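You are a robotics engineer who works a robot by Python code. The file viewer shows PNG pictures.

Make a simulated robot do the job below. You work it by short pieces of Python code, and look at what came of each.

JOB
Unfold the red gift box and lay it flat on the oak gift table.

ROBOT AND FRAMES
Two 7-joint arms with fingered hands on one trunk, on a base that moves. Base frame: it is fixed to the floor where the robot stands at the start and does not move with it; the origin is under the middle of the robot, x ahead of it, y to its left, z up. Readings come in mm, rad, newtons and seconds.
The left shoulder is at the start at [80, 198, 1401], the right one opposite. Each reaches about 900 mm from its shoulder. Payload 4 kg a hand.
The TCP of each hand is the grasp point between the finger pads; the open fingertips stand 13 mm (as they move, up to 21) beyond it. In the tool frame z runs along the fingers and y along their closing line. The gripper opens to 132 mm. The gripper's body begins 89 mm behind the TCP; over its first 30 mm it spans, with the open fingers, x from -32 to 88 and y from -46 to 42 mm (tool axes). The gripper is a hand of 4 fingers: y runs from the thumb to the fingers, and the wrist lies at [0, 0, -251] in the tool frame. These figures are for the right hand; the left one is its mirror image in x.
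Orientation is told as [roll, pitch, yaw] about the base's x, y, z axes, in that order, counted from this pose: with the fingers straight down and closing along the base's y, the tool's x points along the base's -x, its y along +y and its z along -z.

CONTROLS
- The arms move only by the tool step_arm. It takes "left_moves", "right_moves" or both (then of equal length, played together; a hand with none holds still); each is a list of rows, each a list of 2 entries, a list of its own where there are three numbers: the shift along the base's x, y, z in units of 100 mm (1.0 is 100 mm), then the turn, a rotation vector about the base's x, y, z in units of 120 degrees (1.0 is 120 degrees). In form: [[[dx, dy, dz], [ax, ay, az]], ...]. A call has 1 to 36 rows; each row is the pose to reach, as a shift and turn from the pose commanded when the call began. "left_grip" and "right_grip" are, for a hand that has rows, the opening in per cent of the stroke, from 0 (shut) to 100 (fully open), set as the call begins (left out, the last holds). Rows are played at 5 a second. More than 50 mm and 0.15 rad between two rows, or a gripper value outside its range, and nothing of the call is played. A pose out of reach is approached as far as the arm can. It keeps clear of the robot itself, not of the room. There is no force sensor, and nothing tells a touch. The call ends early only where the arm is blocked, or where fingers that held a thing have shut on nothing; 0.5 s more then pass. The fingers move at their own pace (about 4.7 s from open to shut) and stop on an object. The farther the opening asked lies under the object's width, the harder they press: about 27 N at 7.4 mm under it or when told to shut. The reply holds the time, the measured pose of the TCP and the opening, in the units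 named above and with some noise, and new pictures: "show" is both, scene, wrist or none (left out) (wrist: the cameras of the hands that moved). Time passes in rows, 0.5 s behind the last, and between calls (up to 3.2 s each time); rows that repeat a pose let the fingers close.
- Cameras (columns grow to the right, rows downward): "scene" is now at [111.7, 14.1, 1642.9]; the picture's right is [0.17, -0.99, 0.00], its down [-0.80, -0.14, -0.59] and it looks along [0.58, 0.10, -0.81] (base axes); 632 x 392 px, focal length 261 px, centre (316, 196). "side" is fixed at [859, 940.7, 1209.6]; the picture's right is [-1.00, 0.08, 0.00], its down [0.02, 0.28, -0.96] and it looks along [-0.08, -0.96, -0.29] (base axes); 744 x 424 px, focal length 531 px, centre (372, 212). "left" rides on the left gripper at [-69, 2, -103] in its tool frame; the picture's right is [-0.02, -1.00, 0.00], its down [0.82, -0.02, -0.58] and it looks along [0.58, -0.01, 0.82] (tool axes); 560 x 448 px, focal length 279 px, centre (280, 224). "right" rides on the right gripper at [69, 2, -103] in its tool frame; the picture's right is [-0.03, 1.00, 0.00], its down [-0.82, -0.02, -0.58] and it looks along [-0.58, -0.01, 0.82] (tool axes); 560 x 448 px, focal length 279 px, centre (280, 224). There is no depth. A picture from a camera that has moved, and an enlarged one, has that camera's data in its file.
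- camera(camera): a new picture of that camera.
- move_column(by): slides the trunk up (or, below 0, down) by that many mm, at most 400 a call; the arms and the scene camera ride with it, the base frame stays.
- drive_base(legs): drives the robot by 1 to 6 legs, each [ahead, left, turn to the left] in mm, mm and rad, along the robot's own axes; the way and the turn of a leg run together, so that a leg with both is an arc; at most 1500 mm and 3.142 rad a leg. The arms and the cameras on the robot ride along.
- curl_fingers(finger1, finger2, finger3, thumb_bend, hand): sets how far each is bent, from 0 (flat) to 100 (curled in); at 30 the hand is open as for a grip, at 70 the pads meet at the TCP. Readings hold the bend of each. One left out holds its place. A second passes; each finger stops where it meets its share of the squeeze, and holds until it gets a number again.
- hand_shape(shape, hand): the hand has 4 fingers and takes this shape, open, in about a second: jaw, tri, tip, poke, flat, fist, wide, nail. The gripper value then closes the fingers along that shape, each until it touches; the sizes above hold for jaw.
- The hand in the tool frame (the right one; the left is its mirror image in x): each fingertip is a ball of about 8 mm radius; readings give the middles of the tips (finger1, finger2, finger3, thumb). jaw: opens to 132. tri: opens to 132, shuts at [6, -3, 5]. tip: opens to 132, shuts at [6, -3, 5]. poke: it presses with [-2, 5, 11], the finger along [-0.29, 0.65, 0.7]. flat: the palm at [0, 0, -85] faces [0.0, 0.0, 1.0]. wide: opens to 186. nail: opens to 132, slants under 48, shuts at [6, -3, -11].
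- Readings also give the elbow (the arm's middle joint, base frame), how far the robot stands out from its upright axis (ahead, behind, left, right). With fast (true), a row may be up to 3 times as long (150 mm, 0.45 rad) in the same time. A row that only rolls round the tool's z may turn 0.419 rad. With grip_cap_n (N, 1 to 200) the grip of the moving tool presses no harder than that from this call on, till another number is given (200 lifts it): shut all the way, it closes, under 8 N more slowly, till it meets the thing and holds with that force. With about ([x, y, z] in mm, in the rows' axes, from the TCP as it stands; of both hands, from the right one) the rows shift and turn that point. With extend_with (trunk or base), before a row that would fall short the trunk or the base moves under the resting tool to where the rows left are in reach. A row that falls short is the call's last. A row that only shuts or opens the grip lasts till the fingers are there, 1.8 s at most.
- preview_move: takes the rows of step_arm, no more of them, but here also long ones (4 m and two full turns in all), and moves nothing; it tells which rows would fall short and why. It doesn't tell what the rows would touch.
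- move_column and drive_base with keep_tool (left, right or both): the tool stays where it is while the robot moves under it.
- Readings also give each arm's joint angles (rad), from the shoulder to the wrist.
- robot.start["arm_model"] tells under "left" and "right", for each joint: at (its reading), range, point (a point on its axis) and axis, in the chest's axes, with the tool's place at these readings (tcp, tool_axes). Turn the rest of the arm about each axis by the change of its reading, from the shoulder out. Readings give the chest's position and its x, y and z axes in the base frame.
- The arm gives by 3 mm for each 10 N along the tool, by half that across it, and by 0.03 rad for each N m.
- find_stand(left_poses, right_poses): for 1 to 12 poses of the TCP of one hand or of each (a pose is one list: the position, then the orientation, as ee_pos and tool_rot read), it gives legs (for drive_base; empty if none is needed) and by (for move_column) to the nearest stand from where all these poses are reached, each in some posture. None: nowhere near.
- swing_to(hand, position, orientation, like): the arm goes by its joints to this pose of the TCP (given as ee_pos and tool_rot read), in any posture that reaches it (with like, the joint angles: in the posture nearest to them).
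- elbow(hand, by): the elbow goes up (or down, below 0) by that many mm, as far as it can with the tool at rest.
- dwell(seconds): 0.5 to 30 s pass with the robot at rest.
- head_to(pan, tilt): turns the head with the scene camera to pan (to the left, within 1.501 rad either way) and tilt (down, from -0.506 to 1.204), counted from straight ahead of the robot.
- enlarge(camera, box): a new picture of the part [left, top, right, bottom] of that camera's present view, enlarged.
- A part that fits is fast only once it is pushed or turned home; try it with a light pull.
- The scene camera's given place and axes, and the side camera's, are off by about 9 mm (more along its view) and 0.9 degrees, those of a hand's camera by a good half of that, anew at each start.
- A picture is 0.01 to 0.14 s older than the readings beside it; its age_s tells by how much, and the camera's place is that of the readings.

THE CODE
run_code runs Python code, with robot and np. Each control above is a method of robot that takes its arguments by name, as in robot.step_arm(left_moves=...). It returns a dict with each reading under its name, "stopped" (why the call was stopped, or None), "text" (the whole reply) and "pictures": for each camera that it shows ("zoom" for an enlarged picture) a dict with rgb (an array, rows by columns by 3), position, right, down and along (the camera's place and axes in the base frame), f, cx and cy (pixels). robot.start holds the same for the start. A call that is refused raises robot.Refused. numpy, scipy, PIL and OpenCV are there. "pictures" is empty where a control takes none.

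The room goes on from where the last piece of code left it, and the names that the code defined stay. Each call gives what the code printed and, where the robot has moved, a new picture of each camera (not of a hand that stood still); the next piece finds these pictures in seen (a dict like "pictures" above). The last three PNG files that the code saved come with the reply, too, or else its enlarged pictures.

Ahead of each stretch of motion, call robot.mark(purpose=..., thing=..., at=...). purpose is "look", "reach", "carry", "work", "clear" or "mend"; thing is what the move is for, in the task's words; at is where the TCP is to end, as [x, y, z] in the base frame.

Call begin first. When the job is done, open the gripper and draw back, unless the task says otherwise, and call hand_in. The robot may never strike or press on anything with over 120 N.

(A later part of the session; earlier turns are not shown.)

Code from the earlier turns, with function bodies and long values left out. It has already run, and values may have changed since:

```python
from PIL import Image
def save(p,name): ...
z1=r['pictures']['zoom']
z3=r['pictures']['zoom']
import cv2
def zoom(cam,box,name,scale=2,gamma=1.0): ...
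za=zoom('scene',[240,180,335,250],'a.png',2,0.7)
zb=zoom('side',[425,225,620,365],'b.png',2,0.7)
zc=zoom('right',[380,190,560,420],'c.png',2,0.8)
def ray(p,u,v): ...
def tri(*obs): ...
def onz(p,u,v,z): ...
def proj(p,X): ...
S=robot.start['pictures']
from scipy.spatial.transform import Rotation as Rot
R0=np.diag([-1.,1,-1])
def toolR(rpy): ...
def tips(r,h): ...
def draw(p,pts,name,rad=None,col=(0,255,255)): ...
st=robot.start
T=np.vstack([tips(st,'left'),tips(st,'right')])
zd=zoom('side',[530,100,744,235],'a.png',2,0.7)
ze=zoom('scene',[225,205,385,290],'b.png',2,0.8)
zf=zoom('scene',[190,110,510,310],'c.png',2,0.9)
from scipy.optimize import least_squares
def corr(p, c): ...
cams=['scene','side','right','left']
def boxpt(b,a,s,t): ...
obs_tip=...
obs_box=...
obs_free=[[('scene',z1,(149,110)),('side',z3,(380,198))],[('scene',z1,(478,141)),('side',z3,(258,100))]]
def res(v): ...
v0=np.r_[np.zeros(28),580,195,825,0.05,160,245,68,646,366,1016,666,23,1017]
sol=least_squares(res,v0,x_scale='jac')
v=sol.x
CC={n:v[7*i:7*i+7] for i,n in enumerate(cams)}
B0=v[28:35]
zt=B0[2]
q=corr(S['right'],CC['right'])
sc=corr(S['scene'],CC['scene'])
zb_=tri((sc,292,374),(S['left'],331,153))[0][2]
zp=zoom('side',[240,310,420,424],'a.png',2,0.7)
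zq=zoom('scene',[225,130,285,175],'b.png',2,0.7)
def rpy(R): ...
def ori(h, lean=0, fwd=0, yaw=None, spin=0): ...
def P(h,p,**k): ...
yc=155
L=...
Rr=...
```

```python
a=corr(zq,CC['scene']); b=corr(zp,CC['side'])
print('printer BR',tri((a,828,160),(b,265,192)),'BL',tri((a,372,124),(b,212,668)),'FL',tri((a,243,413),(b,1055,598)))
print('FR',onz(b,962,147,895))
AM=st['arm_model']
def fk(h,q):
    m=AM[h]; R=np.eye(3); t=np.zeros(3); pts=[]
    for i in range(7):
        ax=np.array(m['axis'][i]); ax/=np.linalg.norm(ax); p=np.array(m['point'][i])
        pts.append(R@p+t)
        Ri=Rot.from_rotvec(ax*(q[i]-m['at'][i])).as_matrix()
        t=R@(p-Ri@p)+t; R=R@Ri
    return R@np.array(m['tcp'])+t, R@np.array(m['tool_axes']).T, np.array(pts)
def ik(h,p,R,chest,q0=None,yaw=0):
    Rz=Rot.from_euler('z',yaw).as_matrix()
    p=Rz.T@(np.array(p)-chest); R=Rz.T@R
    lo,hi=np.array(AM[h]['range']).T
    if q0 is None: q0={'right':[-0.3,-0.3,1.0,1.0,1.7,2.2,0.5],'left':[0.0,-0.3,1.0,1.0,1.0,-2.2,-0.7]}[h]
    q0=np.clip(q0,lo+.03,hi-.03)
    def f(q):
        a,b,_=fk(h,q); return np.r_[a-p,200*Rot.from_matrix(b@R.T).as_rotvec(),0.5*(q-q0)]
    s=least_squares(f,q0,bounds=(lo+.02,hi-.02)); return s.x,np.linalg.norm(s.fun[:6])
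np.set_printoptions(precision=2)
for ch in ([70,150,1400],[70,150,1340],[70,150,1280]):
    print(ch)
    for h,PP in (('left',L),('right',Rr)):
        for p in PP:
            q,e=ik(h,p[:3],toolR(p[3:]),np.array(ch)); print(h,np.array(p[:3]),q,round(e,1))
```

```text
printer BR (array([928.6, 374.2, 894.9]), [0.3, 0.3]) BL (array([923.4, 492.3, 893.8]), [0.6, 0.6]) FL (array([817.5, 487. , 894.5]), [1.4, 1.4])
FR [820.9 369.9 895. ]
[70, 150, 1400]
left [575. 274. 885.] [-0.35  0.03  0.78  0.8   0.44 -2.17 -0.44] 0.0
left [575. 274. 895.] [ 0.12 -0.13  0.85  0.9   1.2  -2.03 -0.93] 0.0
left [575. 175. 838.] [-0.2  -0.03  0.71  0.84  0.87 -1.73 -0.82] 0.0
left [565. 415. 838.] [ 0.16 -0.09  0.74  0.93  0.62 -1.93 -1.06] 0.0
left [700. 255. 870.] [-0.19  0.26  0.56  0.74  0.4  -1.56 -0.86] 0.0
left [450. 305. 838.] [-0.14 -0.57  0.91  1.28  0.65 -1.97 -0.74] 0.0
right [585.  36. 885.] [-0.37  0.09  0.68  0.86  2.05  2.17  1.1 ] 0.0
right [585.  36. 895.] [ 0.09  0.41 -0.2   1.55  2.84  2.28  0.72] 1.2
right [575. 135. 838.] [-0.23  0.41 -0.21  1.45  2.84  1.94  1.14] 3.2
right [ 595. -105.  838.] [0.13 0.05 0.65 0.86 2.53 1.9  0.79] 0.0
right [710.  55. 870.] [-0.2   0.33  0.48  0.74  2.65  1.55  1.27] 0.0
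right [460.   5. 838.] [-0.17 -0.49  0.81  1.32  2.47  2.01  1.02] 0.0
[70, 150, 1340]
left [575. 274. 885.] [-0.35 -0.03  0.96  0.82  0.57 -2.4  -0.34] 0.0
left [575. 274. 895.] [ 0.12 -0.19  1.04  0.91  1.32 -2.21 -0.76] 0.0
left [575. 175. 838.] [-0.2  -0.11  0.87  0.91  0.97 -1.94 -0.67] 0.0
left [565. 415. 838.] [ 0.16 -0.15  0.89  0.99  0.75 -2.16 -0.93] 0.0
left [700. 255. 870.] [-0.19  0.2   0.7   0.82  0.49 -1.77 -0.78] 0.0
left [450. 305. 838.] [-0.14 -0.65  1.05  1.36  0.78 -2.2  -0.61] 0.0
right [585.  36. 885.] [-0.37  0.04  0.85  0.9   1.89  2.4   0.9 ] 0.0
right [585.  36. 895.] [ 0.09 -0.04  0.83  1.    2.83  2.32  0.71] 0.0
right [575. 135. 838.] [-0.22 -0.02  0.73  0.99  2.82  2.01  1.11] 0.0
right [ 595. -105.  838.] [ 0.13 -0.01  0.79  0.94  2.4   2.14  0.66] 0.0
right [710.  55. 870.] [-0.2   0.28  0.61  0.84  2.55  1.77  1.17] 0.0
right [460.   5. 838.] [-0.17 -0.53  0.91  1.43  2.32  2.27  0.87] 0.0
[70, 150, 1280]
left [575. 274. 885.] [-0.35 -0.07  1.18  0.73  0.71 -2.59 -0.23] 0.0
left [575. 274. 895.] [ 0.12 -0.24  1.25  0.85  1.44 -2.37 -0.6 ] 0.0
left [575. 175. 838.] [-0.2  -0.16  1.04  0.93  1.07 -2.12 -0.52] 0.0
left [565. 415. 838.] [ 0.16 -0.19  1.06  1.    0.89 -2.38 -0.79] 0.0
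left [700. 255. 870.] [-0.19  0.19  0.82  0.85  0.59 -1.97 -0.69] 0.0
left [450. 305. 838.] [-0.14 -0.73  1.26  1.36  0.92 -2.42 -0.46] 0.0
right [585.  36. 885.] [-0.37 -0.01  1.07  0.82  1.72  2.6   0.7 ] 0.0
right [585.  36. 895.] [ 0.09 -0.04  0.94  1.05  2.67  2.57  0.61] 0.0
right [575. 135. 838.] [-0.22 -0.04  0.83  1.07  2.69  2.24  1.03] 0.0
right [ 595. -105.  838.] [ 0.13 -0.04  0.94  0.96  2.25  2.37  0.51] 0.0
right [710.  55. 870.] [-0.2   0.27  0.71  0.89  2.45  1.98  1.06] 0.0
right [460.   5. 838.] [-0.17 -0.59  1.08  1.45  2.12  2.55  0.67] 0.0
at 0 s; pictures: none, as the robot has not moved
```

```python
def test(h,ch,q0):
    s=1 if h=='left' else -1
    for p,k in [([585,119,885],dict(lean=-20)),([585,119,895],dict(lean=30)),([585,60,840],dict(lean=-35)),([585,80,950],dict(lean=-35)),([585,119,990],dict()),([575,20,838],dict(lean=25)),([575,20,838],dict(lean=35)),([575,20,838],dict(lean=20,fwd=20)),([710,100,900],dict(fwd=30))]:
        q,e=ik(h,[p[0],yc+s*p[1],p[2]],ori(h,**k),np.array(ch),q0); print(h,p,k,q,round(e,1))
test('right',[70,150,1400],[-0.1,0,0.8,0.9,-0.7,-2,-1]);print()
test('right',[70,150,1400],None);print()
test('right',[70,150,1330],None);print()
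test('left',[70,150,1330],None)
```

```text
right [585, 119, 885] {'lean': -20} [-0.37  0.02  0.91  0.63  0.36 -2.05 -0.57] 0.0
right [585, 119, 895] {'lean': 30} [ 0.09 -0.08  0.97  0.65  1.17 -1.98 -1.05] 0.0
right [585, 60, 840] {'lean': -35} [-0.59  0.54  0.34  0.37  0.12 -1.94 -0.32] 0.0
right [585, 80, 950] {'lean': -35} [-0.56  0.2   0.95  0.4   0.31 -2.32 -0.28] 0.0
right [585, 119, 990] {} [-0.19 -0.19  1.42  0.56  0.8  -2.23 -0.63] 0.0
right [575, 20, 838] {'lean': 25} [-0.18 -0.01  0.76  0.72  0.96 -1.71 -0.98] 0.0
right [575, 20, 838] {'lean': 35} [-0.09  0.02  0.69  0.71  1.14 -1.7  -1.11] 0.0
right [575, 20, 838] {'lean': 20, 'fwd': 20} [-0.28 -0.3   0.74  1.11  0.64 -1.33 -0.97] 0.0
right [710, 100, 900] {'fwd': 30} [-0.22  0.01  0.72  0.92  0.28 -1.33 -1.01] 0.0

right [585, 119, 885] {'lean': -20} [-0.37  0.09  0.68  0.86  2.05  2.17  1.1 ] 0.0
right [585, 119, 895] {'lean': 30} [ 0.09  0.41 -0.2   1.55  2.84  2.28  0.72] 1.2
right [585, 60, 840] {'lean': -35} [-0.59  0.56  0.22  0.52  1.97  2.    1.51] 0.0
right [585, 80, 950] {'lean': -35} [-0.56  0.25  0.71  0.69  1.62  2.47  1.  ] 0.0
right [585, 119, 990] {} [-0.19 -0.06  1.    1.01  2.13  2.54  0.7 ] 0.0
right [575, 20, 838] {'lean': 25} [-0.21  0.41 -0.21  1.46  2.84  1.98  1.11] 18.8
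right [575, 20, 838] {'lean': 35} [-0.18  0.43 -0.21  1.45  2.84  2.08  1.02] 49.3
right [575, 20, 838] {'lean': 20, 'fwd': 20} [-0.33  0.17 -0.21  1.75  2.84  1.55  1.46] 15.4
right [710, 100, 900] {'fwd': 30} [-0.22  0.04  0.64  0.99  2.66  1.36  1.37] 0.0

right [585, 119, 885] {'lean': -20} [-0.37  0.03  0.88  0.89  1.86  2.43  0.87] 0.0
right [585, 119, 895] {'lean': 30} [ 0.09 -0.04  0.85  1.01  2.8   2.36  0.69] 0.0
right [585, 60, 840] {'lean': -35} [-0.59  0.37  0.51  0.65  1.75  2.32  1.2 ] 0.0
right [585, 80, 950] {'lean': -35} [-0.56  0.18  1.01  0.56  1.42  2.69  0.76] 0.0
right [585, 119, 990] {} [-0.19 -0.09  1.3   0.82  1.94  2.76  0.51] 0.0
right [575, 20, 838] {'lean': 25} [-0.18  0.13  0.36  1.3   2.84  2.13  1.05] 0.0
right [575, 20, 838] {'lean': 35} [-0.13  0.43 -0.21  1.62  2.84  2.27  0.95] 24.9
right [575, 20, 838] {'lean': 20, 'fwd': 20} [-0.28 -0.03  0.18  1.72  2.84  1.75  1.35] 0.0
right [710, 100, 900] {'fwd': 30} [-0.22  0.01  0.75  1.1   2.58  1.6   1.26] 0.0

left [585, 119, 885] {'lean': -20} [-0.35  0.02  0.96  0.79  0.58 -2.41 -0.34] 0.0
left [585, 119, 895] {'lean': 30} [ 0.12 -0.16  1.05  0.88  1.33 -2.23 -0.74] 0.0
left [585, 60, 840] {'lean': -35} [-0.56  0.39  0.56  0.54  0.34 -2.32 -0.16] 0.0
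left [585, 80, 950] {'lean': -35} [-0.52  0.2   1.04  0.47  0.59 -2.7  -0.02] 0.0
left [585, 119, 990] {} [-0.17 -0.14  1.45  0.66  1.06 -2.59 -0.3 ] 0.0
left [575, 20, 838] {'lean': 25} [-0.16 -0.13  0.89  0.93  1.06 -1.94 -0.71] 0.0
left [575, 20, 838] {'lean': 35} [-0.07 -0.14  0.86  0.92  1.21 -1.89 -0.84] 0.0
left [575, 20, 838] {'lean': 20, 'fwd': 20} [-0.28 -0.4   0.88  1.27  0.66 -1.55 -0.74] 0.0
left [710, 100, 900] {'fwd': 30} [-0.22 -0.01  0.81  1.04  0.34 -1.59 -0.83] 0.0
at 0 s; pictures: none, as the robot has not moved
```

```python
robot.mark(purpose='reach',thing='red gift box',at=[433,43,951])
r=robot.drive_base(legs=[[60,150,0]]); print(r['stopped'])
r=robot.move_column(by=-70); print(r['stopped'])
r=robot.head_to(pan=0.03,tilt=1.0); print(r['text'])
last=r
```

```text
None
None
time_s: 5.2
left_ee_pos: [462.5, 434.5, 951.6]
left_tool_rot: [0.0, 0.003, -0.002]
left_opening: 131.9
left_shape: jaw
left_bend: [30.0, 30.0, 30.0, 30.0]
left_fingertips: [[-17.8, 73.9, 5.3], [17.5, 74.0, 4.9], [18.1, -74.3, 5.4], [-18.0, -74.2, 4.3]]
left_joint angles: [0.281, -0.677, 1.482, 1.199, 1.126, -2.674, 2.416]
left_elbow: [180.0, 356.2, 1107.8]
right_ee_pos: [435.0, 38.6, 952.1]
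right_tool_rot: [-0.001, 0.001, -0.002]
right_opening: 131.7
right_shape: jaw
right_bend: [30.0, 30.0, 30.0, 30.0]
right_fingertips: [[18.1, 73.6, 5.1], [-17.4, 74.1, 4.6], [-17.9, -74.1, 5.1], [18.4, -73.8, 4.9]]
right_joint angles: [-0.304, -0.716, 1.372, 1.403, 1.848, 2.859, 0.581]
right_elbow: [161.5, -47.5, 1092.8]
trunk travel left (down, up): [-737.0, 103.0]
robot x, y, heading: [63.1, 144.0, -0.001]
stands out: [496.0, 275.0, 374.0, 299.0]
chest position: [62.4, 145.4, 1332.0]
chest axes: [[1.0, -0.0016, -0.0012], [0.0016, 1.0, -0.0003], [0.0012, 0.0003, 1.0]]
head pan, tilt: [0.03, 0.998]
at 5 s; pictures: scene, right, left, side
```

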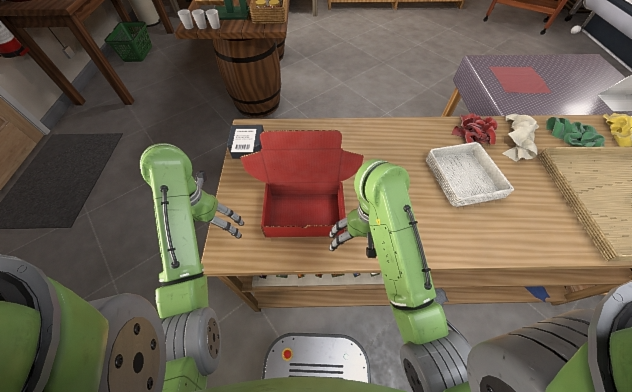

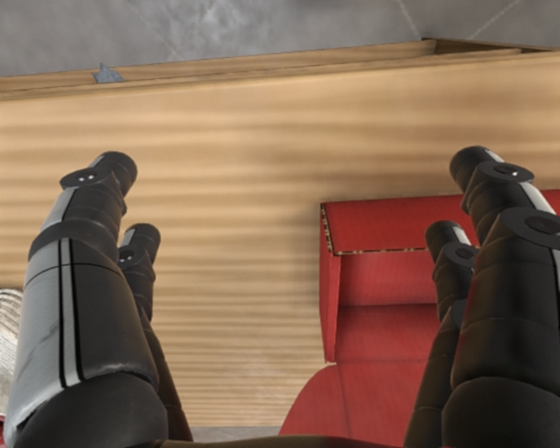

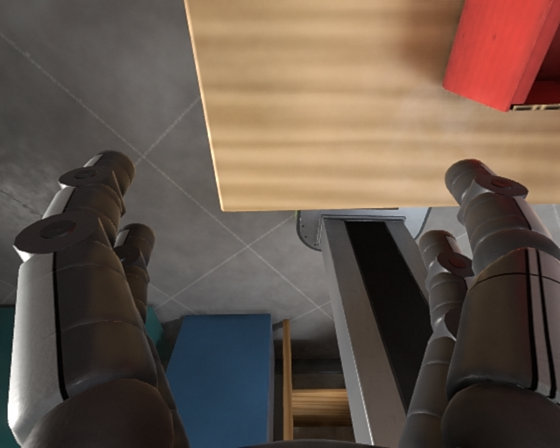

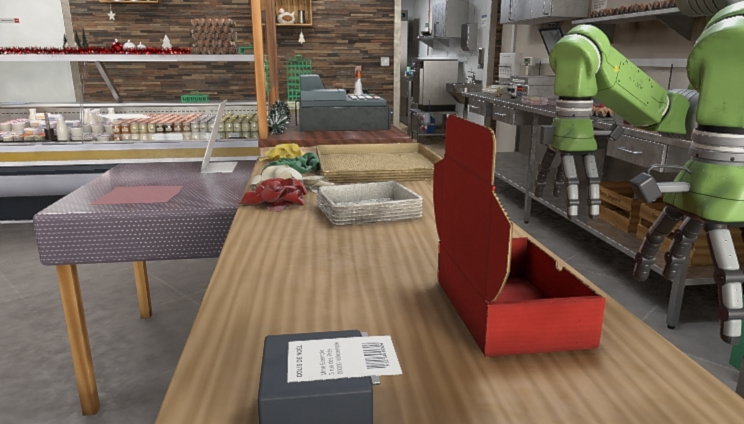

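```python
zg=zoom('right',[300,190,440,375],'a.png',2,0.7)
zh=zoom('left',[430,0,560,125],'b.png',2,0.7)
zi=zoom('scene',[252,172,354,242],'c.png',2,0.7)
K=[(a,s,t) for a in(-1,1) for s in(-1,1) for t in(0,1)]
for n,z in(('right',zg),('left',zh),('scene',zi)):
    print(n,[(k,proj(corr(z,CC[n]),boxpt(B0,*k)).round().tolist()) for k in K])
```

```text
right [((-1, -1, 0), [313.0, 64.0]), ((-1, -1, 1), [364.0, 313.0]), ((-1, 1, 0), [1620.0, -20.0]), ((-1, 1, 1), [2076.0, 219.0]), ((1, -1, 0), [312.0, 574.0]), ((1, -1, 1), [347.0, 848.0]), ((1, 1, 0), [1275.0, 530.0]), ((1, 1, 1), [1514.0, 808.0])]
left [((-1, -1, 0), [2597.0, 584.0]), ((-1, -1, 1), [4000.0, 745.0]), ((-1, 1, 0), [223.0, 646.0]), ((-1, 1, 1), [659.0, 828.0]), ((1, -1, 0), [5249.0, -2409.0]), ((1, -1, 1), [11663.0, -5120.0]), ((1, 1, 0), [1000.0, -2213.0]), ((1, 1, 1), [2859.0, -4576.0])]
scene [((-1, -1, 0), [1095.0, 717.0]), ((-1, -1, 1), [1121.0, 598.0]), ((-1, 1, 0), [211.0, 734.0]), ((-1, 1, 1), [164.0, 616.0]), ((1, -1, 0), [1054.0, 245.0]), ((1, -1, 1), [1074.0, 104.0]), ((1, 1, 0), [256.0, 260.0]), ((1, 1, 1), [217.0, 119.0])]
at 5 s; pictures: a.png, b.png, c.png
```

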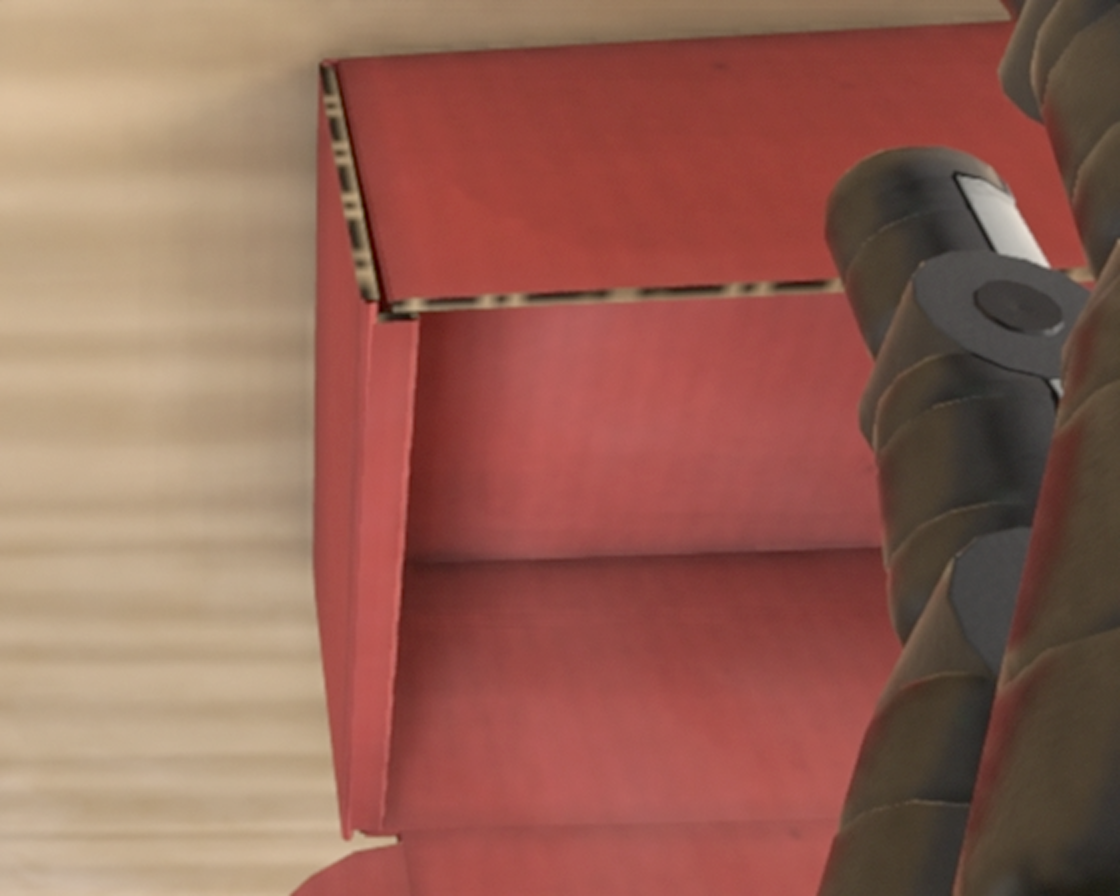

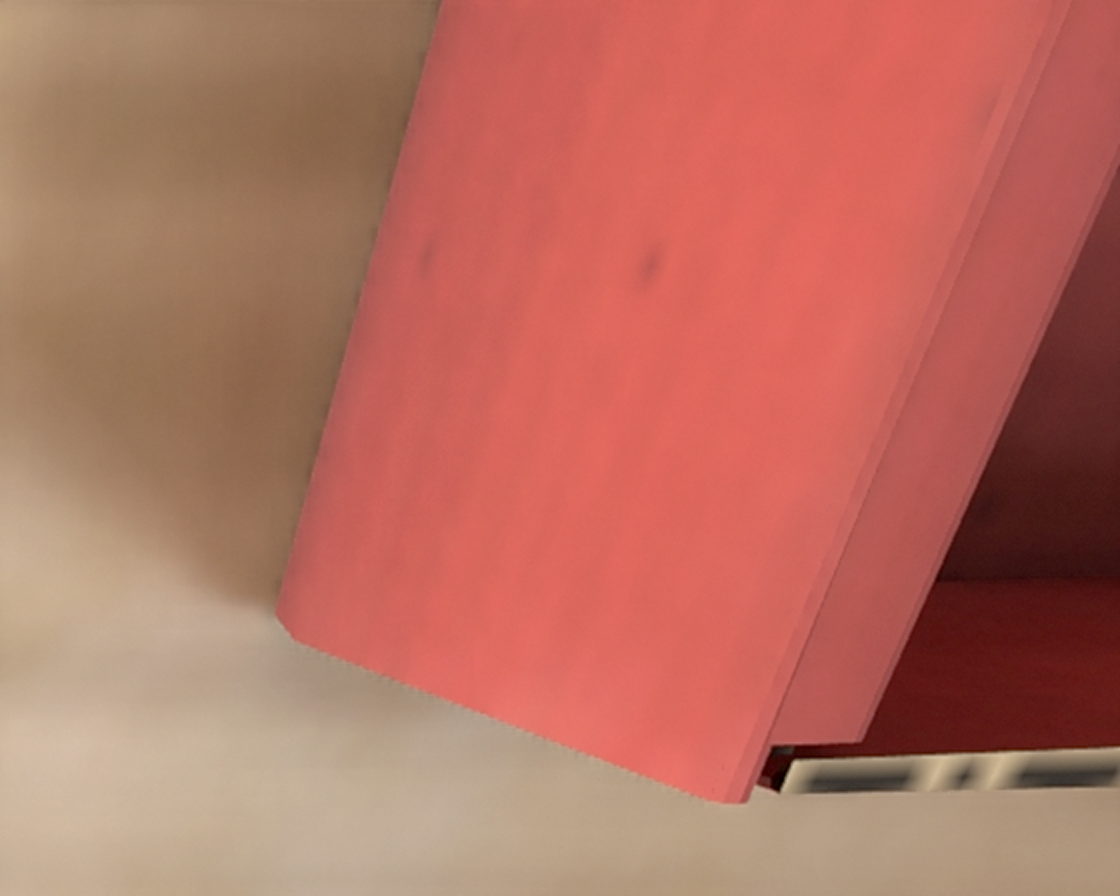

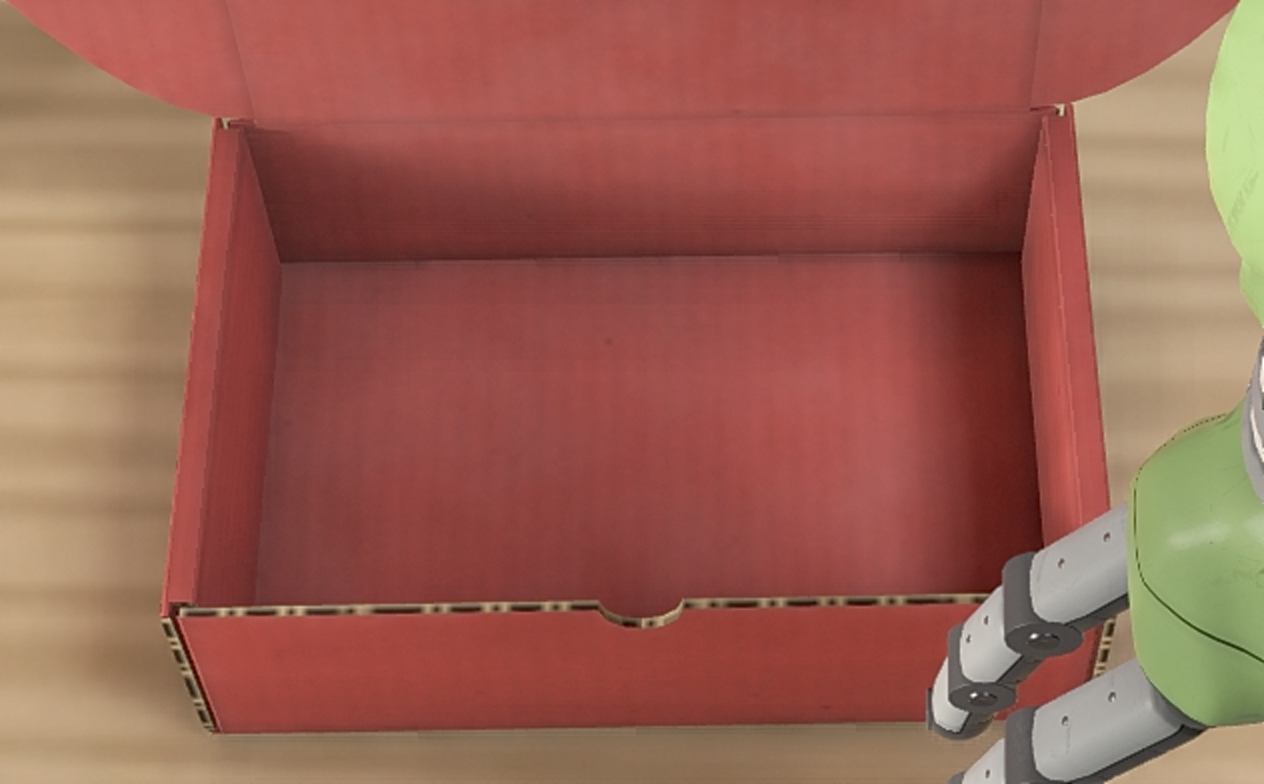

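```python
obs_box+=[('right',zg,(-1,-1,0),(319,60)),('right',zg,(-1,-1,1),(364,302)),('right',zg,(1,-1,0),(313,570)),('right',zg,(1,-1,1),(342,839)),
('left',zh,(-1,1,0),(268,626)),('left',zh,(-1,1,1),(722,803)),
('scene',zi,(-1,1,0),(209,734)),('scene',zi,(-1,1,1),(161,617)),('scene',zi,(1,1,1),(215,118)),('scene',zi,(1,-1,1),(1073,103))]
sol=least_squares(res,v,x_scale='jac'); v=sol.x
np.set_printoptions(precision=3); print(v[:28].reshape(4,7)); print(v[28:35]); print(np.sqrt(np.diag(np.linalg.inv(sol.jac.T@sol.jac)))[28:35]); np.set_printoptions(precision=1)
CC={n:v[7*i:7*i+7] for i,n in enumerate(cams)}; B0=v[28:35].copy(); zt=B0[2]; B=B0.copy()
def W(x,y,z): # box frame -> base
    c,s=np.cos(B[3]),np.sin(B[3]); return np.array([B[0]+c*x-s*y,B[1]+s*x+c*y,zt+z])
def Bf(X):
    c,s=np.cos(B[3]),np.sin(B[3]); d=np.array(X)-[B[0],B[1],zt]; return np.array([c*d[...,0]+s*d[...,1],-s*d[...,0]+c*d[...,1],d[...,2]]).T
q=corr(zg,CC['right'])
for uv in [(364,302),(419,319),(384,830),(342,839)]: print(Bf(onz(q,*uv,zt+B0[6])))
from scipy.interpolate import PchipInterpolator
cmd={h:(np.array(last[h+'_ee_pos']),toolR(last[h+'_tool_rot'])) for h in('left','right')}
YAW=B0[3]
par={'left':np.r_[cmd['left'][0],0,0,180-np.degrees(YAW)],'right':np.r_[cmd['right'][0],0,0,-np.degrees(YAW)]}
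def oriP(h,p): return ori(h,lean=p[3],fwd=p[4],spin=p[5],yaw=YAW)
def path(h,wps,n,ease=True,ts=None):
    Pn=np.array([par[h]]+[np.array(w,float) for w in wps])
    if ts is None:
        d=np.maximum(np.linalg.norm(np.diff(Pn[:,:3],axis=0),axis=1)/35,np.linalg.norm(np.diff(Pn[:,3:],axis=0),axis=1)/7)+1e-3
        t=np.r_[0,np.cumsum(d)]/d.sum()
    else: t=np.r_[0,ts]
    u=np.arange(1,n+1)/n
    if ease: u=0.55*u+0.45*(0.5-0.5*np.cos(np.pi*u))
    return PchipInterpolator(t,Pn)(u)
def rows(h,PP):
    p0,Rc=cmd[h]; out=[]; prev=np.zeros(3)
    for p in PP:
        rv=Rot.from_matrix(oriP(h,p)@Rc.T).as_rotvec(); a=np.linalg.norm(rv)
        if a>2 and rv@prev<0: rv=rv/a*(a-2*np.pi)
        prev=rv; out.append([((p[:3]-p0)/100).tolist(),(rv/np.radians(120)).tolist()])
    return out
def report(r):
    print('stopped:',r['stopped'],'t',r['time_s'])
    for h in('left','right'):
        print(h,'box',Bf(r[h+'_ee_pos']),'err',np.array(r[h+'_ee_pos'])-cmd[h][0],'roterr(deg)',np.degrees(Rot.from_matrix(toolR(r[h+'_tool_rot'])@cmd[h][1].T).as_rotvec()),'open',r[h+'_opening'],'bend',r[h+'_bend'])
        print('   tips',Bf(tips(r,h)).round(1).tolist())
def go(left=None,right=None,preview=False,**kw):
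    global last
    a={}
    if left is not None: a['left_moves']=rows('left',left)
    if right is not None: a['right_moves']=rows('right',right)
    if preview:
        print(robot.preview_move(**a)['text']); return
    r=robot.step_arm(**a,**kw); last=r
    for h,PP in(('left',left),('right',right)):
        if PP is not None: par[h]=np.array(PP[-1]); cmd[h]=(par[h][:3].copy(),oriP(h,par[h]))
    if r['stopped']: print(r['text'])
    report(r); return r
def wp(x,y,z,lean=0,fwd=0,spin=0): return np.r_[W(x,y,z),lean,fwd,spin]
pl=path('left',[wp(-85,170,135,8,0,90),wp(-15,85,118,20,0,0)],29)
pr=path('right',[wp(-70,-135,130,-6),wp(-8,-110,100,-20)],29)
go(pl,pr,preview=True)
```

```text
[[ 1.672  0.771 -8.395  0.008 -0.003  0.002 -0.01 ]
 [ 3.833  5.545  8.423  0.007  0.003  0.002  0.015]
 [-5.105  0.972 -1.482 -0.001 -0.008 -0.006  0.001]
 [-2.26   0.245  2.865 -0.    -0.002 -0.001  0.002]]
[580.146 196.127 822.849   0.047 159.951 248.974  74.17 ]
[1.055 0.908 1.345 0.003 0.839 1.044 0.669]
[ -80.4 -124.7   74.2]
[ -76.2 -116.    74.2]
[  75.7 -116.2   74.2]
[  79.  -125.4   74.2]
every row is in reach
left fingertips at the last pose, as now bent (base frame): [[545.0, 209.0, 963.0], [581.0, 210.0, 963.0], [574.0, 349.0, 912.0], [538.0, 348.0, 912.0]]
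right fingertips at the last pose, as now bent (base frame): [[555.0, 153.0, 893.0], [591.0, 155.0, 893.0], [597.0, 16.0, 944.0], [561.0, 14.0, 944.0]]
at 5 s; pictures: scene, side
```

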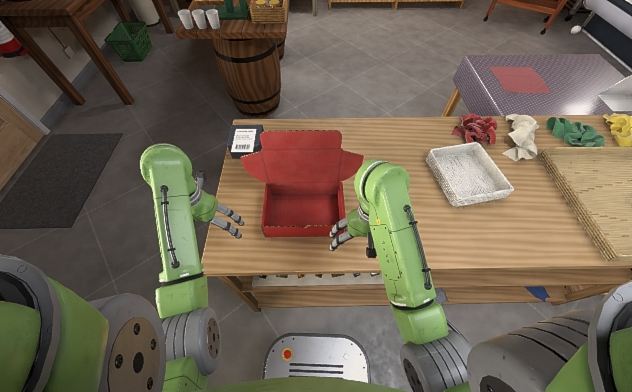

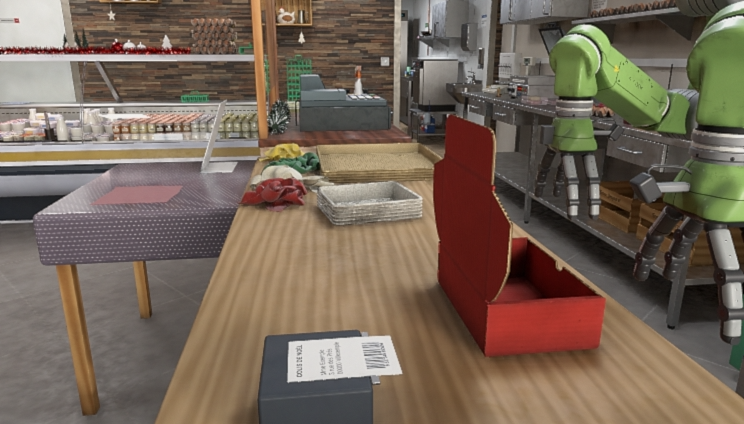

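```python
robot.mark(purpose='reach',thing='red gift box',at=W(-8,-120,77).round().tolist())
r=go(pl,pr,left_grip=2,right_grip=20)
z=zoom('right',[170,110,390,290],'a.png',2,0.7); zj=z
q=corr(z,CC['right']); draw(q,tips(r,'right'),'a.png',8)
print([proj(q,W(x,y,74.2)).round() for x in(-76,-26,10) for y in(-124.5,-116)])
z=zoom('side',[420,100,700,370],'b.png',2,0.7)
```

```text
stopped: None t 12.0
left box [-14.8  86.4 118.8] err [0.1 1.4 0.8] roterr(deg) [-0.3  0.  -0.1] open 3.0 bend [69.0, 69.0, 69.0, 69.0]
   tips [[-32.5, 76.1, 116.8], [3.3, 76.2, 117.3], [3.6, 92.9, 111.0], [-33.0, 93.0, 111.8]]
right box [  -9.2 -109.1   99.4] err [-1.3  0.8 -0.6] roterr(deg) [ 0.1  0.2 -0.4] open 26.3 bend [62.0, 62.0, 62.0, 62.0]
   tips [[-27.0, -90.7, 87.7], [9.5, -91.9, 88.0], [9.0, -130.7, 101.5], [-27.9, -131.0, 101.7]]
[array([ 553., -381.]), array([ 655., -384.]), array([568., 221.]), array([648., 230.]), array([575., 521.]), array([645., 534.])]
at 12 s; pictures: scene, right, left, side, a.png, b.png
```

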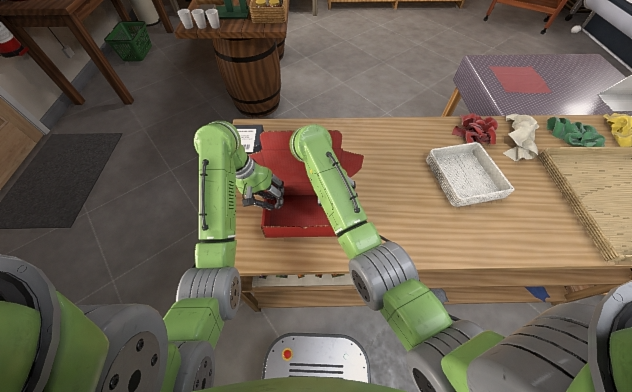

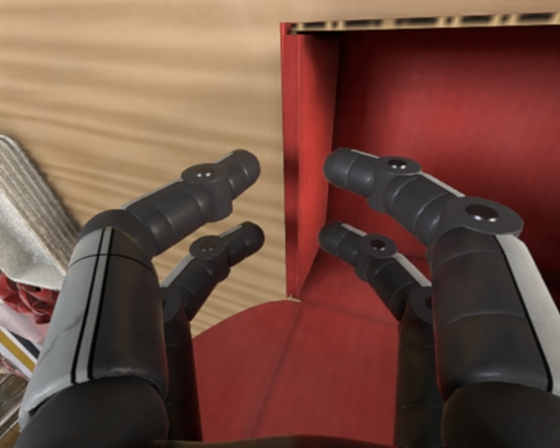

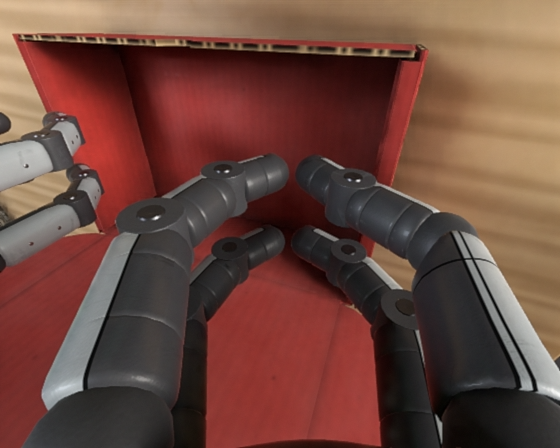

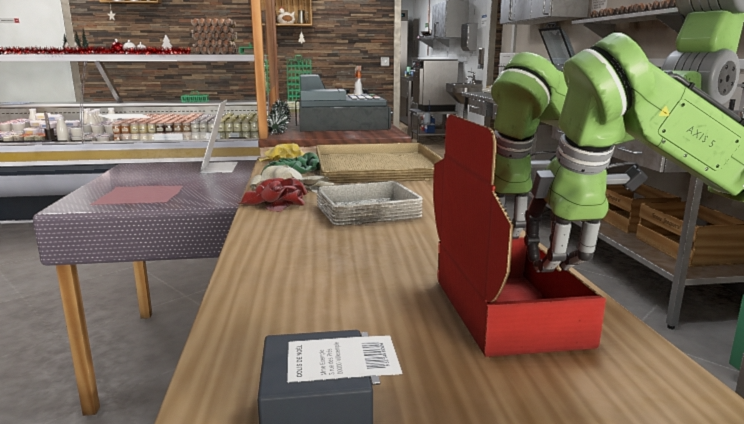

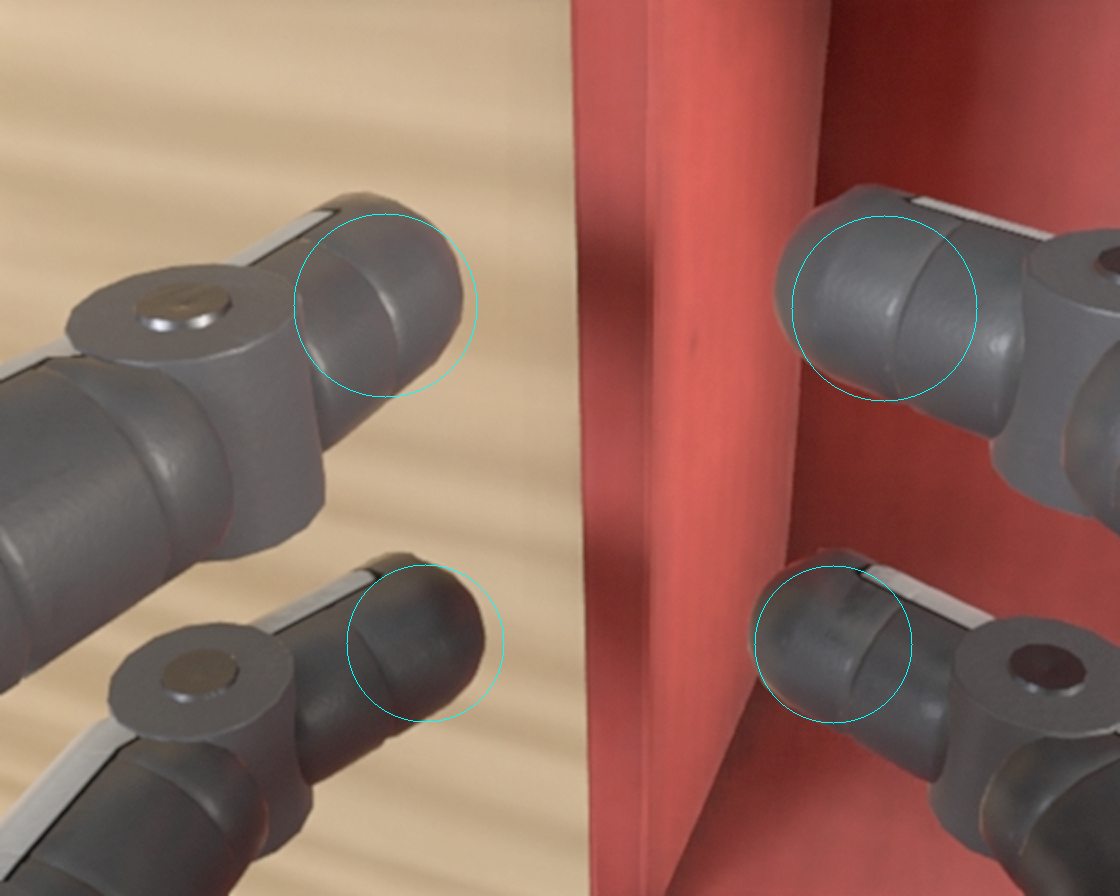

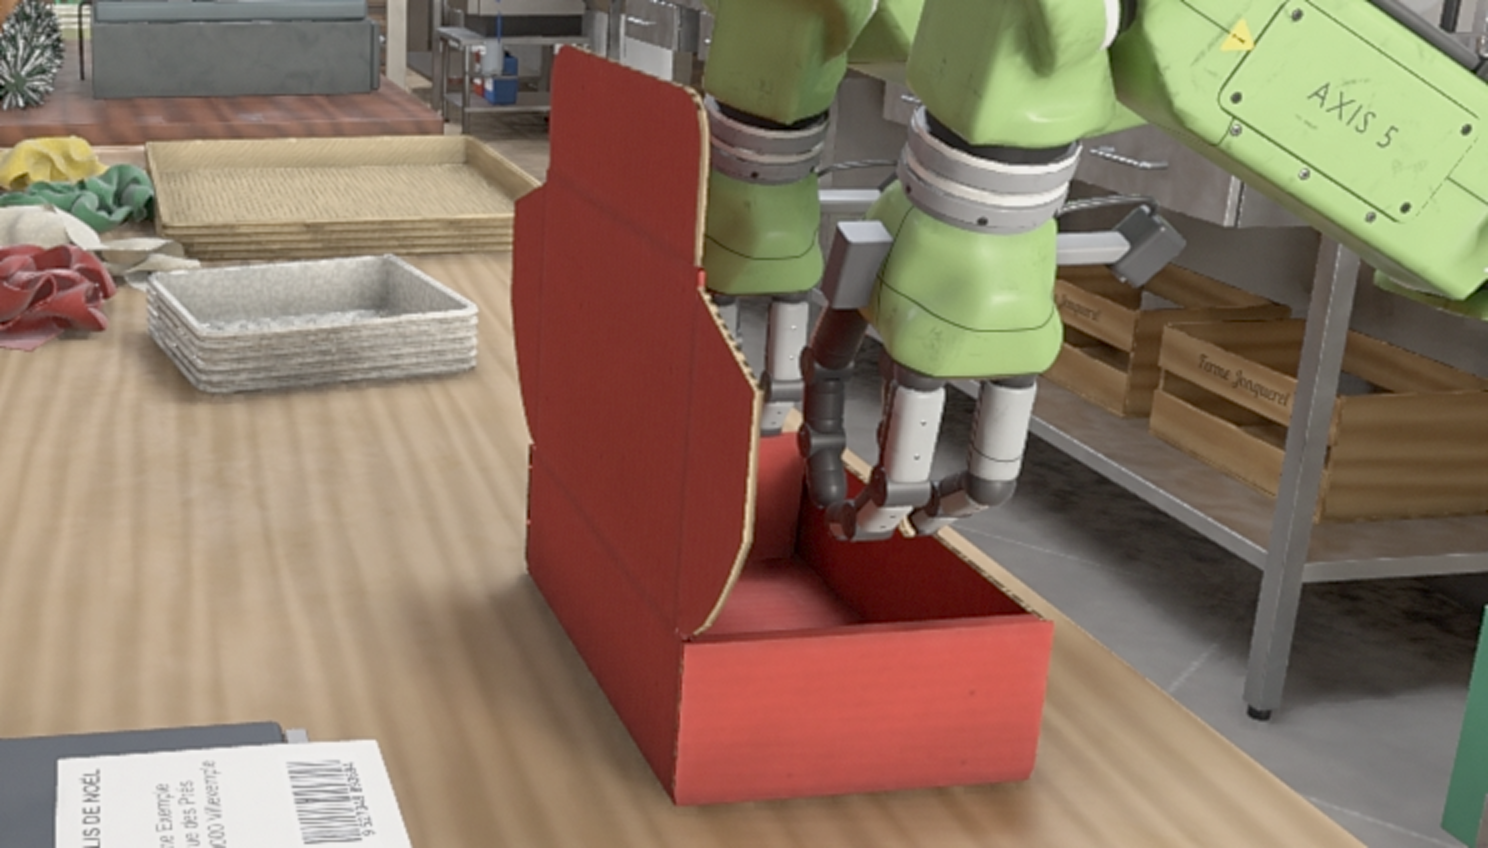

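```python
def boxlines(q,name,extra=[]):
    im=q['rgb'].copy(); H=B0[6]
    segs=[((-80,s*124.5,H),(80,s*124.5,H)) for s in(-1,1)]+[((-76,s*116,H),(76,s*116,H)) for s in(-1,1)]+[((-77,s*116,2.6),(77,s*116,2.6)) for s in(-1,1)]+[((77,-116,2.6),(77,116,2.6)),((-80,-124,H),(-80,124,H))]+extra
    for a,b in segs:
        for t in np.linspace(0,1,33):
            X=W(*(np.array(a)*(1-t)+np.array(b)*t))
            if (X-q['position'])@q['along']>10:
                u=proj(q,X); cv2.circle(im,(int(round(u[0])),int(round(u[1]))),1,(0,255,255),-1)
    Image.fromarray(im).save(name)
zk=zoom('left',[0,0,560,448],'a.png',2,0.7); boxlines(corr(zk,CC['left']),'a.png')
zl=zoom('right',[140,0,540,320],'b.png',2,0.7); boxlines(corr(zl,CC['right']),'b.png')
print(proj(corr(zk,CC['left']),tips(last,'left')),proj(corr(zk,CC['left']),tips(last,'right')))
```

```text
[[536.2 352.6]
 [535.8 485.1]
 [607.1 487.4]
 [619.6 354.8]] [[113.2 247.4]
 [152.2 346.4]
 [ 42.4 341.5]
 [-14.1 240.3]]
at 12 s; pictures: a.png, b.png
```

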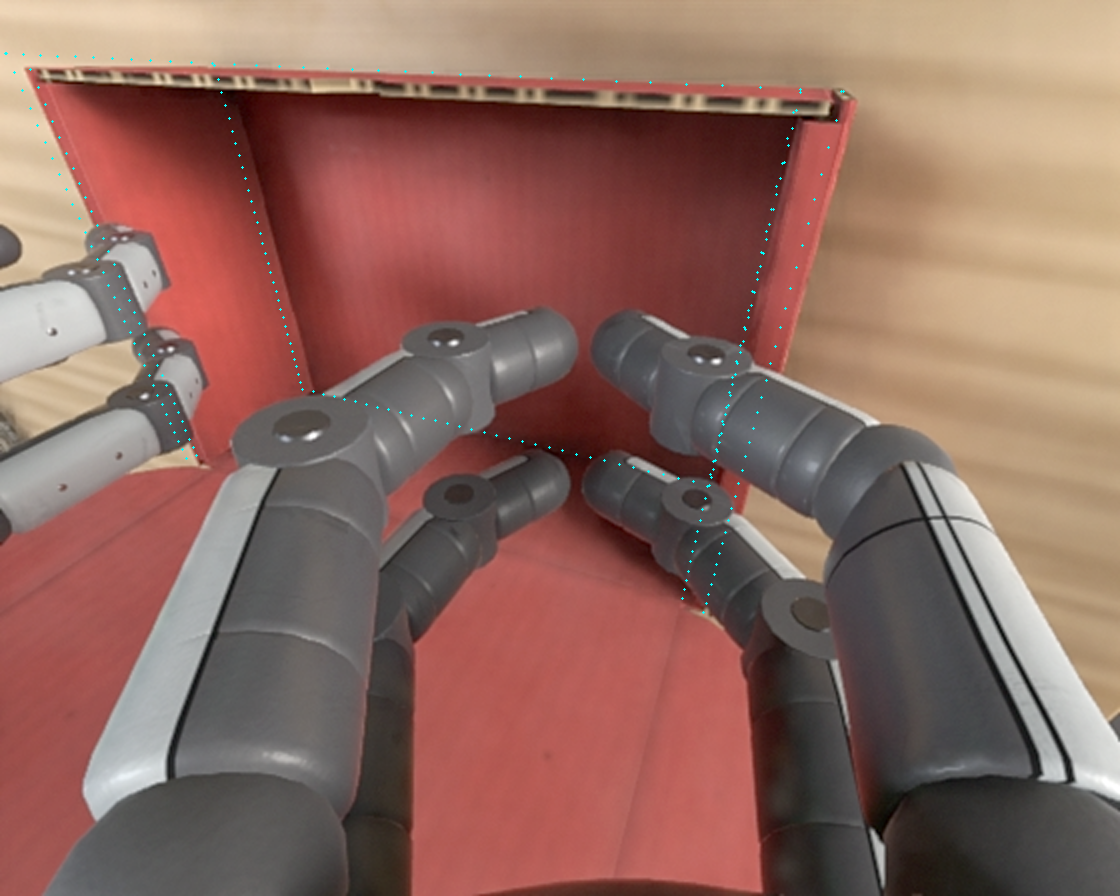

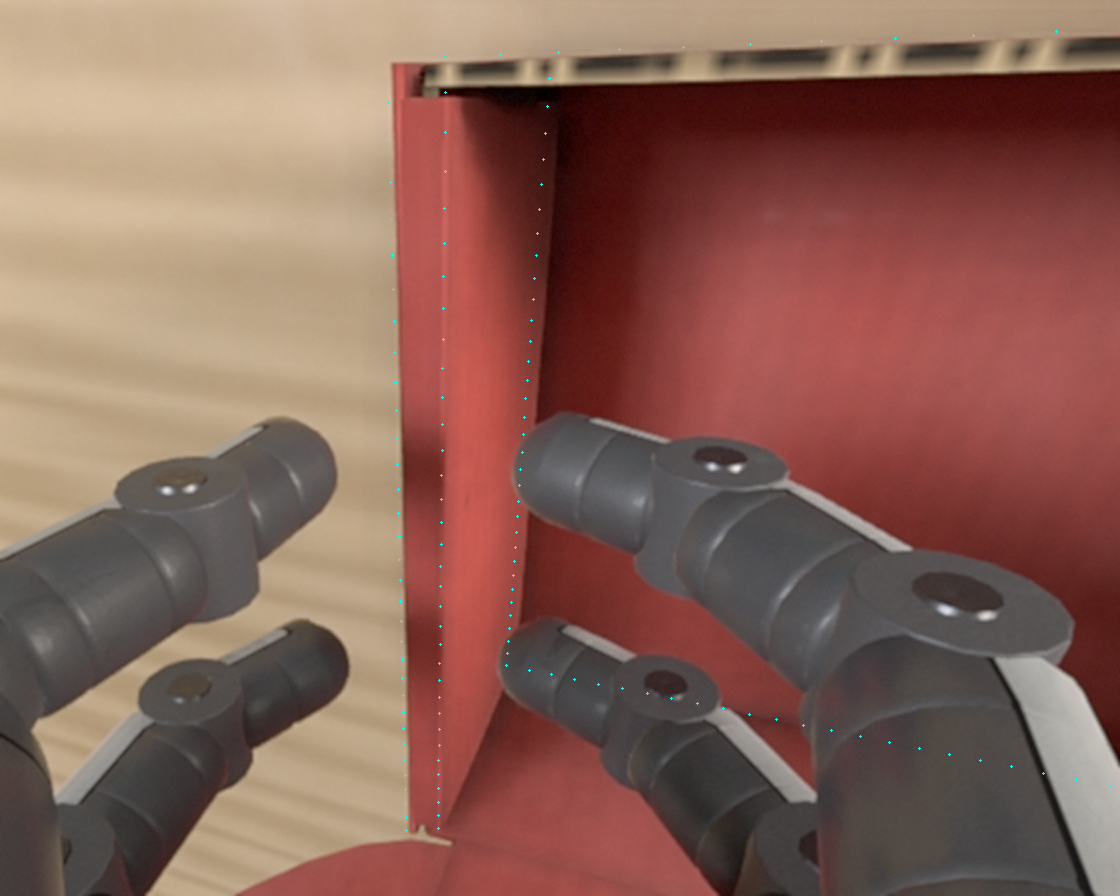

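```python
obs_box+=[('left',zk,(-1,-1,1),(25,69)),('left',zk,(-1,1,1),(857,100)),('left',zk,(1,-1,1),(196,465)),('right',zl,(-1,-1,1),(392,63)),('right',zl,(1,-1,1),(409,832))]
TL=tips(last,'left');TR=tips(last,'right')
obs_tip+=[('left',zk,TL[0],(541,347)),('left',zk,TL[1],(540,482)),('left',zk,TL[2],(613,484)),('left',zk,TL[3],(627,349)),('left',zk,TR[0],(115,252)),('left',zk,TR[1],(157,350))]
obs_tip+=[('right',zj,TR[0],(868,294)),('right',zj,TR[1],(826,634)),('right',zj,TR[2],(407,636)),('right',zj,TR[3],(372,292))]
sol=least_squares(res,v,x_scale='jac'); v=sol.x
np.set_printoptions(precision=3); print(v[:28].reshape(4,7)); print(v[28:35]); print(np.sqrt(np.diag(np.linalg.inv(sol.jac.T@sol.jac)))[28:35]); np.set_printoptions(precision=1)
print(sol.fun[28:].reshape(-1,2).T)
CC={n:v[7*i:7*i+7] for i,n in enumerate(cams)}; B0=v[28:35].copy(); zt=B0[2]; B=B0.copy()
q=corr(zl,CC['right']); print([Bf(onz(q,*uv,zt+B0[6])) for uv in [(392,63),(450,97),(447,500),(403,500)]])
print([Bf(onz(q,*uv,zt+2.6)) for uv in [(557,130),(538,400),(490,730)]])
```

```text
[[  3.105   2.981 -11.305   0.012  -0.006   0.     -0.006]
 [  2.328   5.536   9.277   0.006   0.002   0.001   0.008]
 [ -4.025   1.763  -0.759  -0.002  -0.007  -0.007   0.002]
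 [ -3.444   1.055   2.723   0.007  -0.004   0.001   0.001]]
[581.57  197.686 822.084   0.05  160.361 248.914  74.225]
[0.538 0.472 0.931 0.002 0.663 0.724 0.616]
[[ 0.5 -0.7 -0.4  0.2 -0.1  0.4  0.3 -0.1  0.3  0.1  0.7  0.3  0.3  0.4
   0.  -0.2  1.5  0.4  0.3 -0.3  0.4 -0.1  0.2  0.3 -0.7 -0.4  0.1  1.3
  -0.2 -0.3  0.1 -0.5 -0.3 -0.3 -0.5 -0.5  0.2 -0.7  0.2  0.   1.2 -0.6
  -0.1 -0.   0.  -0.  -0.6 -0.8 -0.8 -0.1 -0.2 -0.2 -0.3 -0.4  0.2  0.5]
 [-0.2 -0.5  0.2  0.   0.1 -0.3 -0.1 -0.1 -0.2  0.5  0.1  1.3  1.1  0.8
   0.8  1.1 -0.3 -0.2  0.1  0.2 -0.2  0.   0.  -0.7  0.  -0.3  0.1  1.1
   0.5  0.1  0.  -0.4 -0.3 -0.2 -0.9  0.9 -0.5 -0.   0.2 -0.1  0.4 -0.2
  -0.8  0.  -0.4  0.1 -0.1 -1.  -0.4 -0.3 -0.1  0.2  0.4 -0.2 -0.6  0.4]]
[array([ -80.1, -124.2,   74.2]), array([ -76. , -115.7,   74.2]), array([ -14.7, -115.3,   74.2]), array([ -13.4, -123.9,   74.2])]
[array([ -68.4, -113.8,    2.6]), array([ -10. , -113.2,    2.6]), array([ 105.6, -120.6,    2.6])]
at 12 s; pictures: none, as the robot has not moved
```

```python
YAW=B0[3]
robot.mark(purpose='reach',thing='red gift box, right side wall',at=W(-4,-119,75).round().tolist())
r=go(right=path('right',[wp(-4,-119,75,-20)],4))
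r=go(right=[par['right']],right_grip=0,grip_cap_n=20,show='wrist')
z=zoom('right',[140,0,440,300],'a.png',2,0.7)
```

```text
stopped: None t 13.2
left box [-16.3  84.7 119.5] err [-0.1  1.2  0.8] roterr(deg) [-0.3  0.  -0.1] open 3.0 bend [69.0, 69.0, 69.0, 69.0]
   tips [[-34.0, 74.5, 117.6], [1.8, 74.5, 118.0], [2.1, 91.2, 111.8], [-34.5, 91.4, 112.5]]
right box [  -6.3 -118.4   76.4] err [-2.3  0.5  1.4] roterr(deg) [-0.1 -0.   0. ] open 26.3 bend [62.0, 62.0, 62.0, 62.0]
   tips [[-24.1, -100.2, 64.6], [12.4, -101.1, 65.1], [12.1, -139.8, 78.7], [-24.8, -140.5, 78.7]]
stopped: None t 14.9
left box [-16.3  84.7 119.5] err [-0.1  1.2  0.8] roterr(deg) [-0.3  0.  -0.1] open 3.0 bend [69.0, 69.0, 69.0, 69.0]
   tips [[-34.0, 74.5, 117.6], [1.8, 74.5, 118.0], [2.1, 91.2, 111.8], [-34.5, 91.4, 112.5]]
right box [  -6.5 -118.7   76.1] err [-2.5  0.2  1.1] roterr(deg) [-0.1 -0.   0. ] open 7.0 bend [69.0, 69.0, 69.0, 68.0]
   tips [[-25.1, -110.4, 68.5], [11.5, -110.8, 69.0], [11.1, -130.5, 75.3], [-24.6, -129.0, 75.0]]
at 15 s; pictures: scene, right, side, a.png
```

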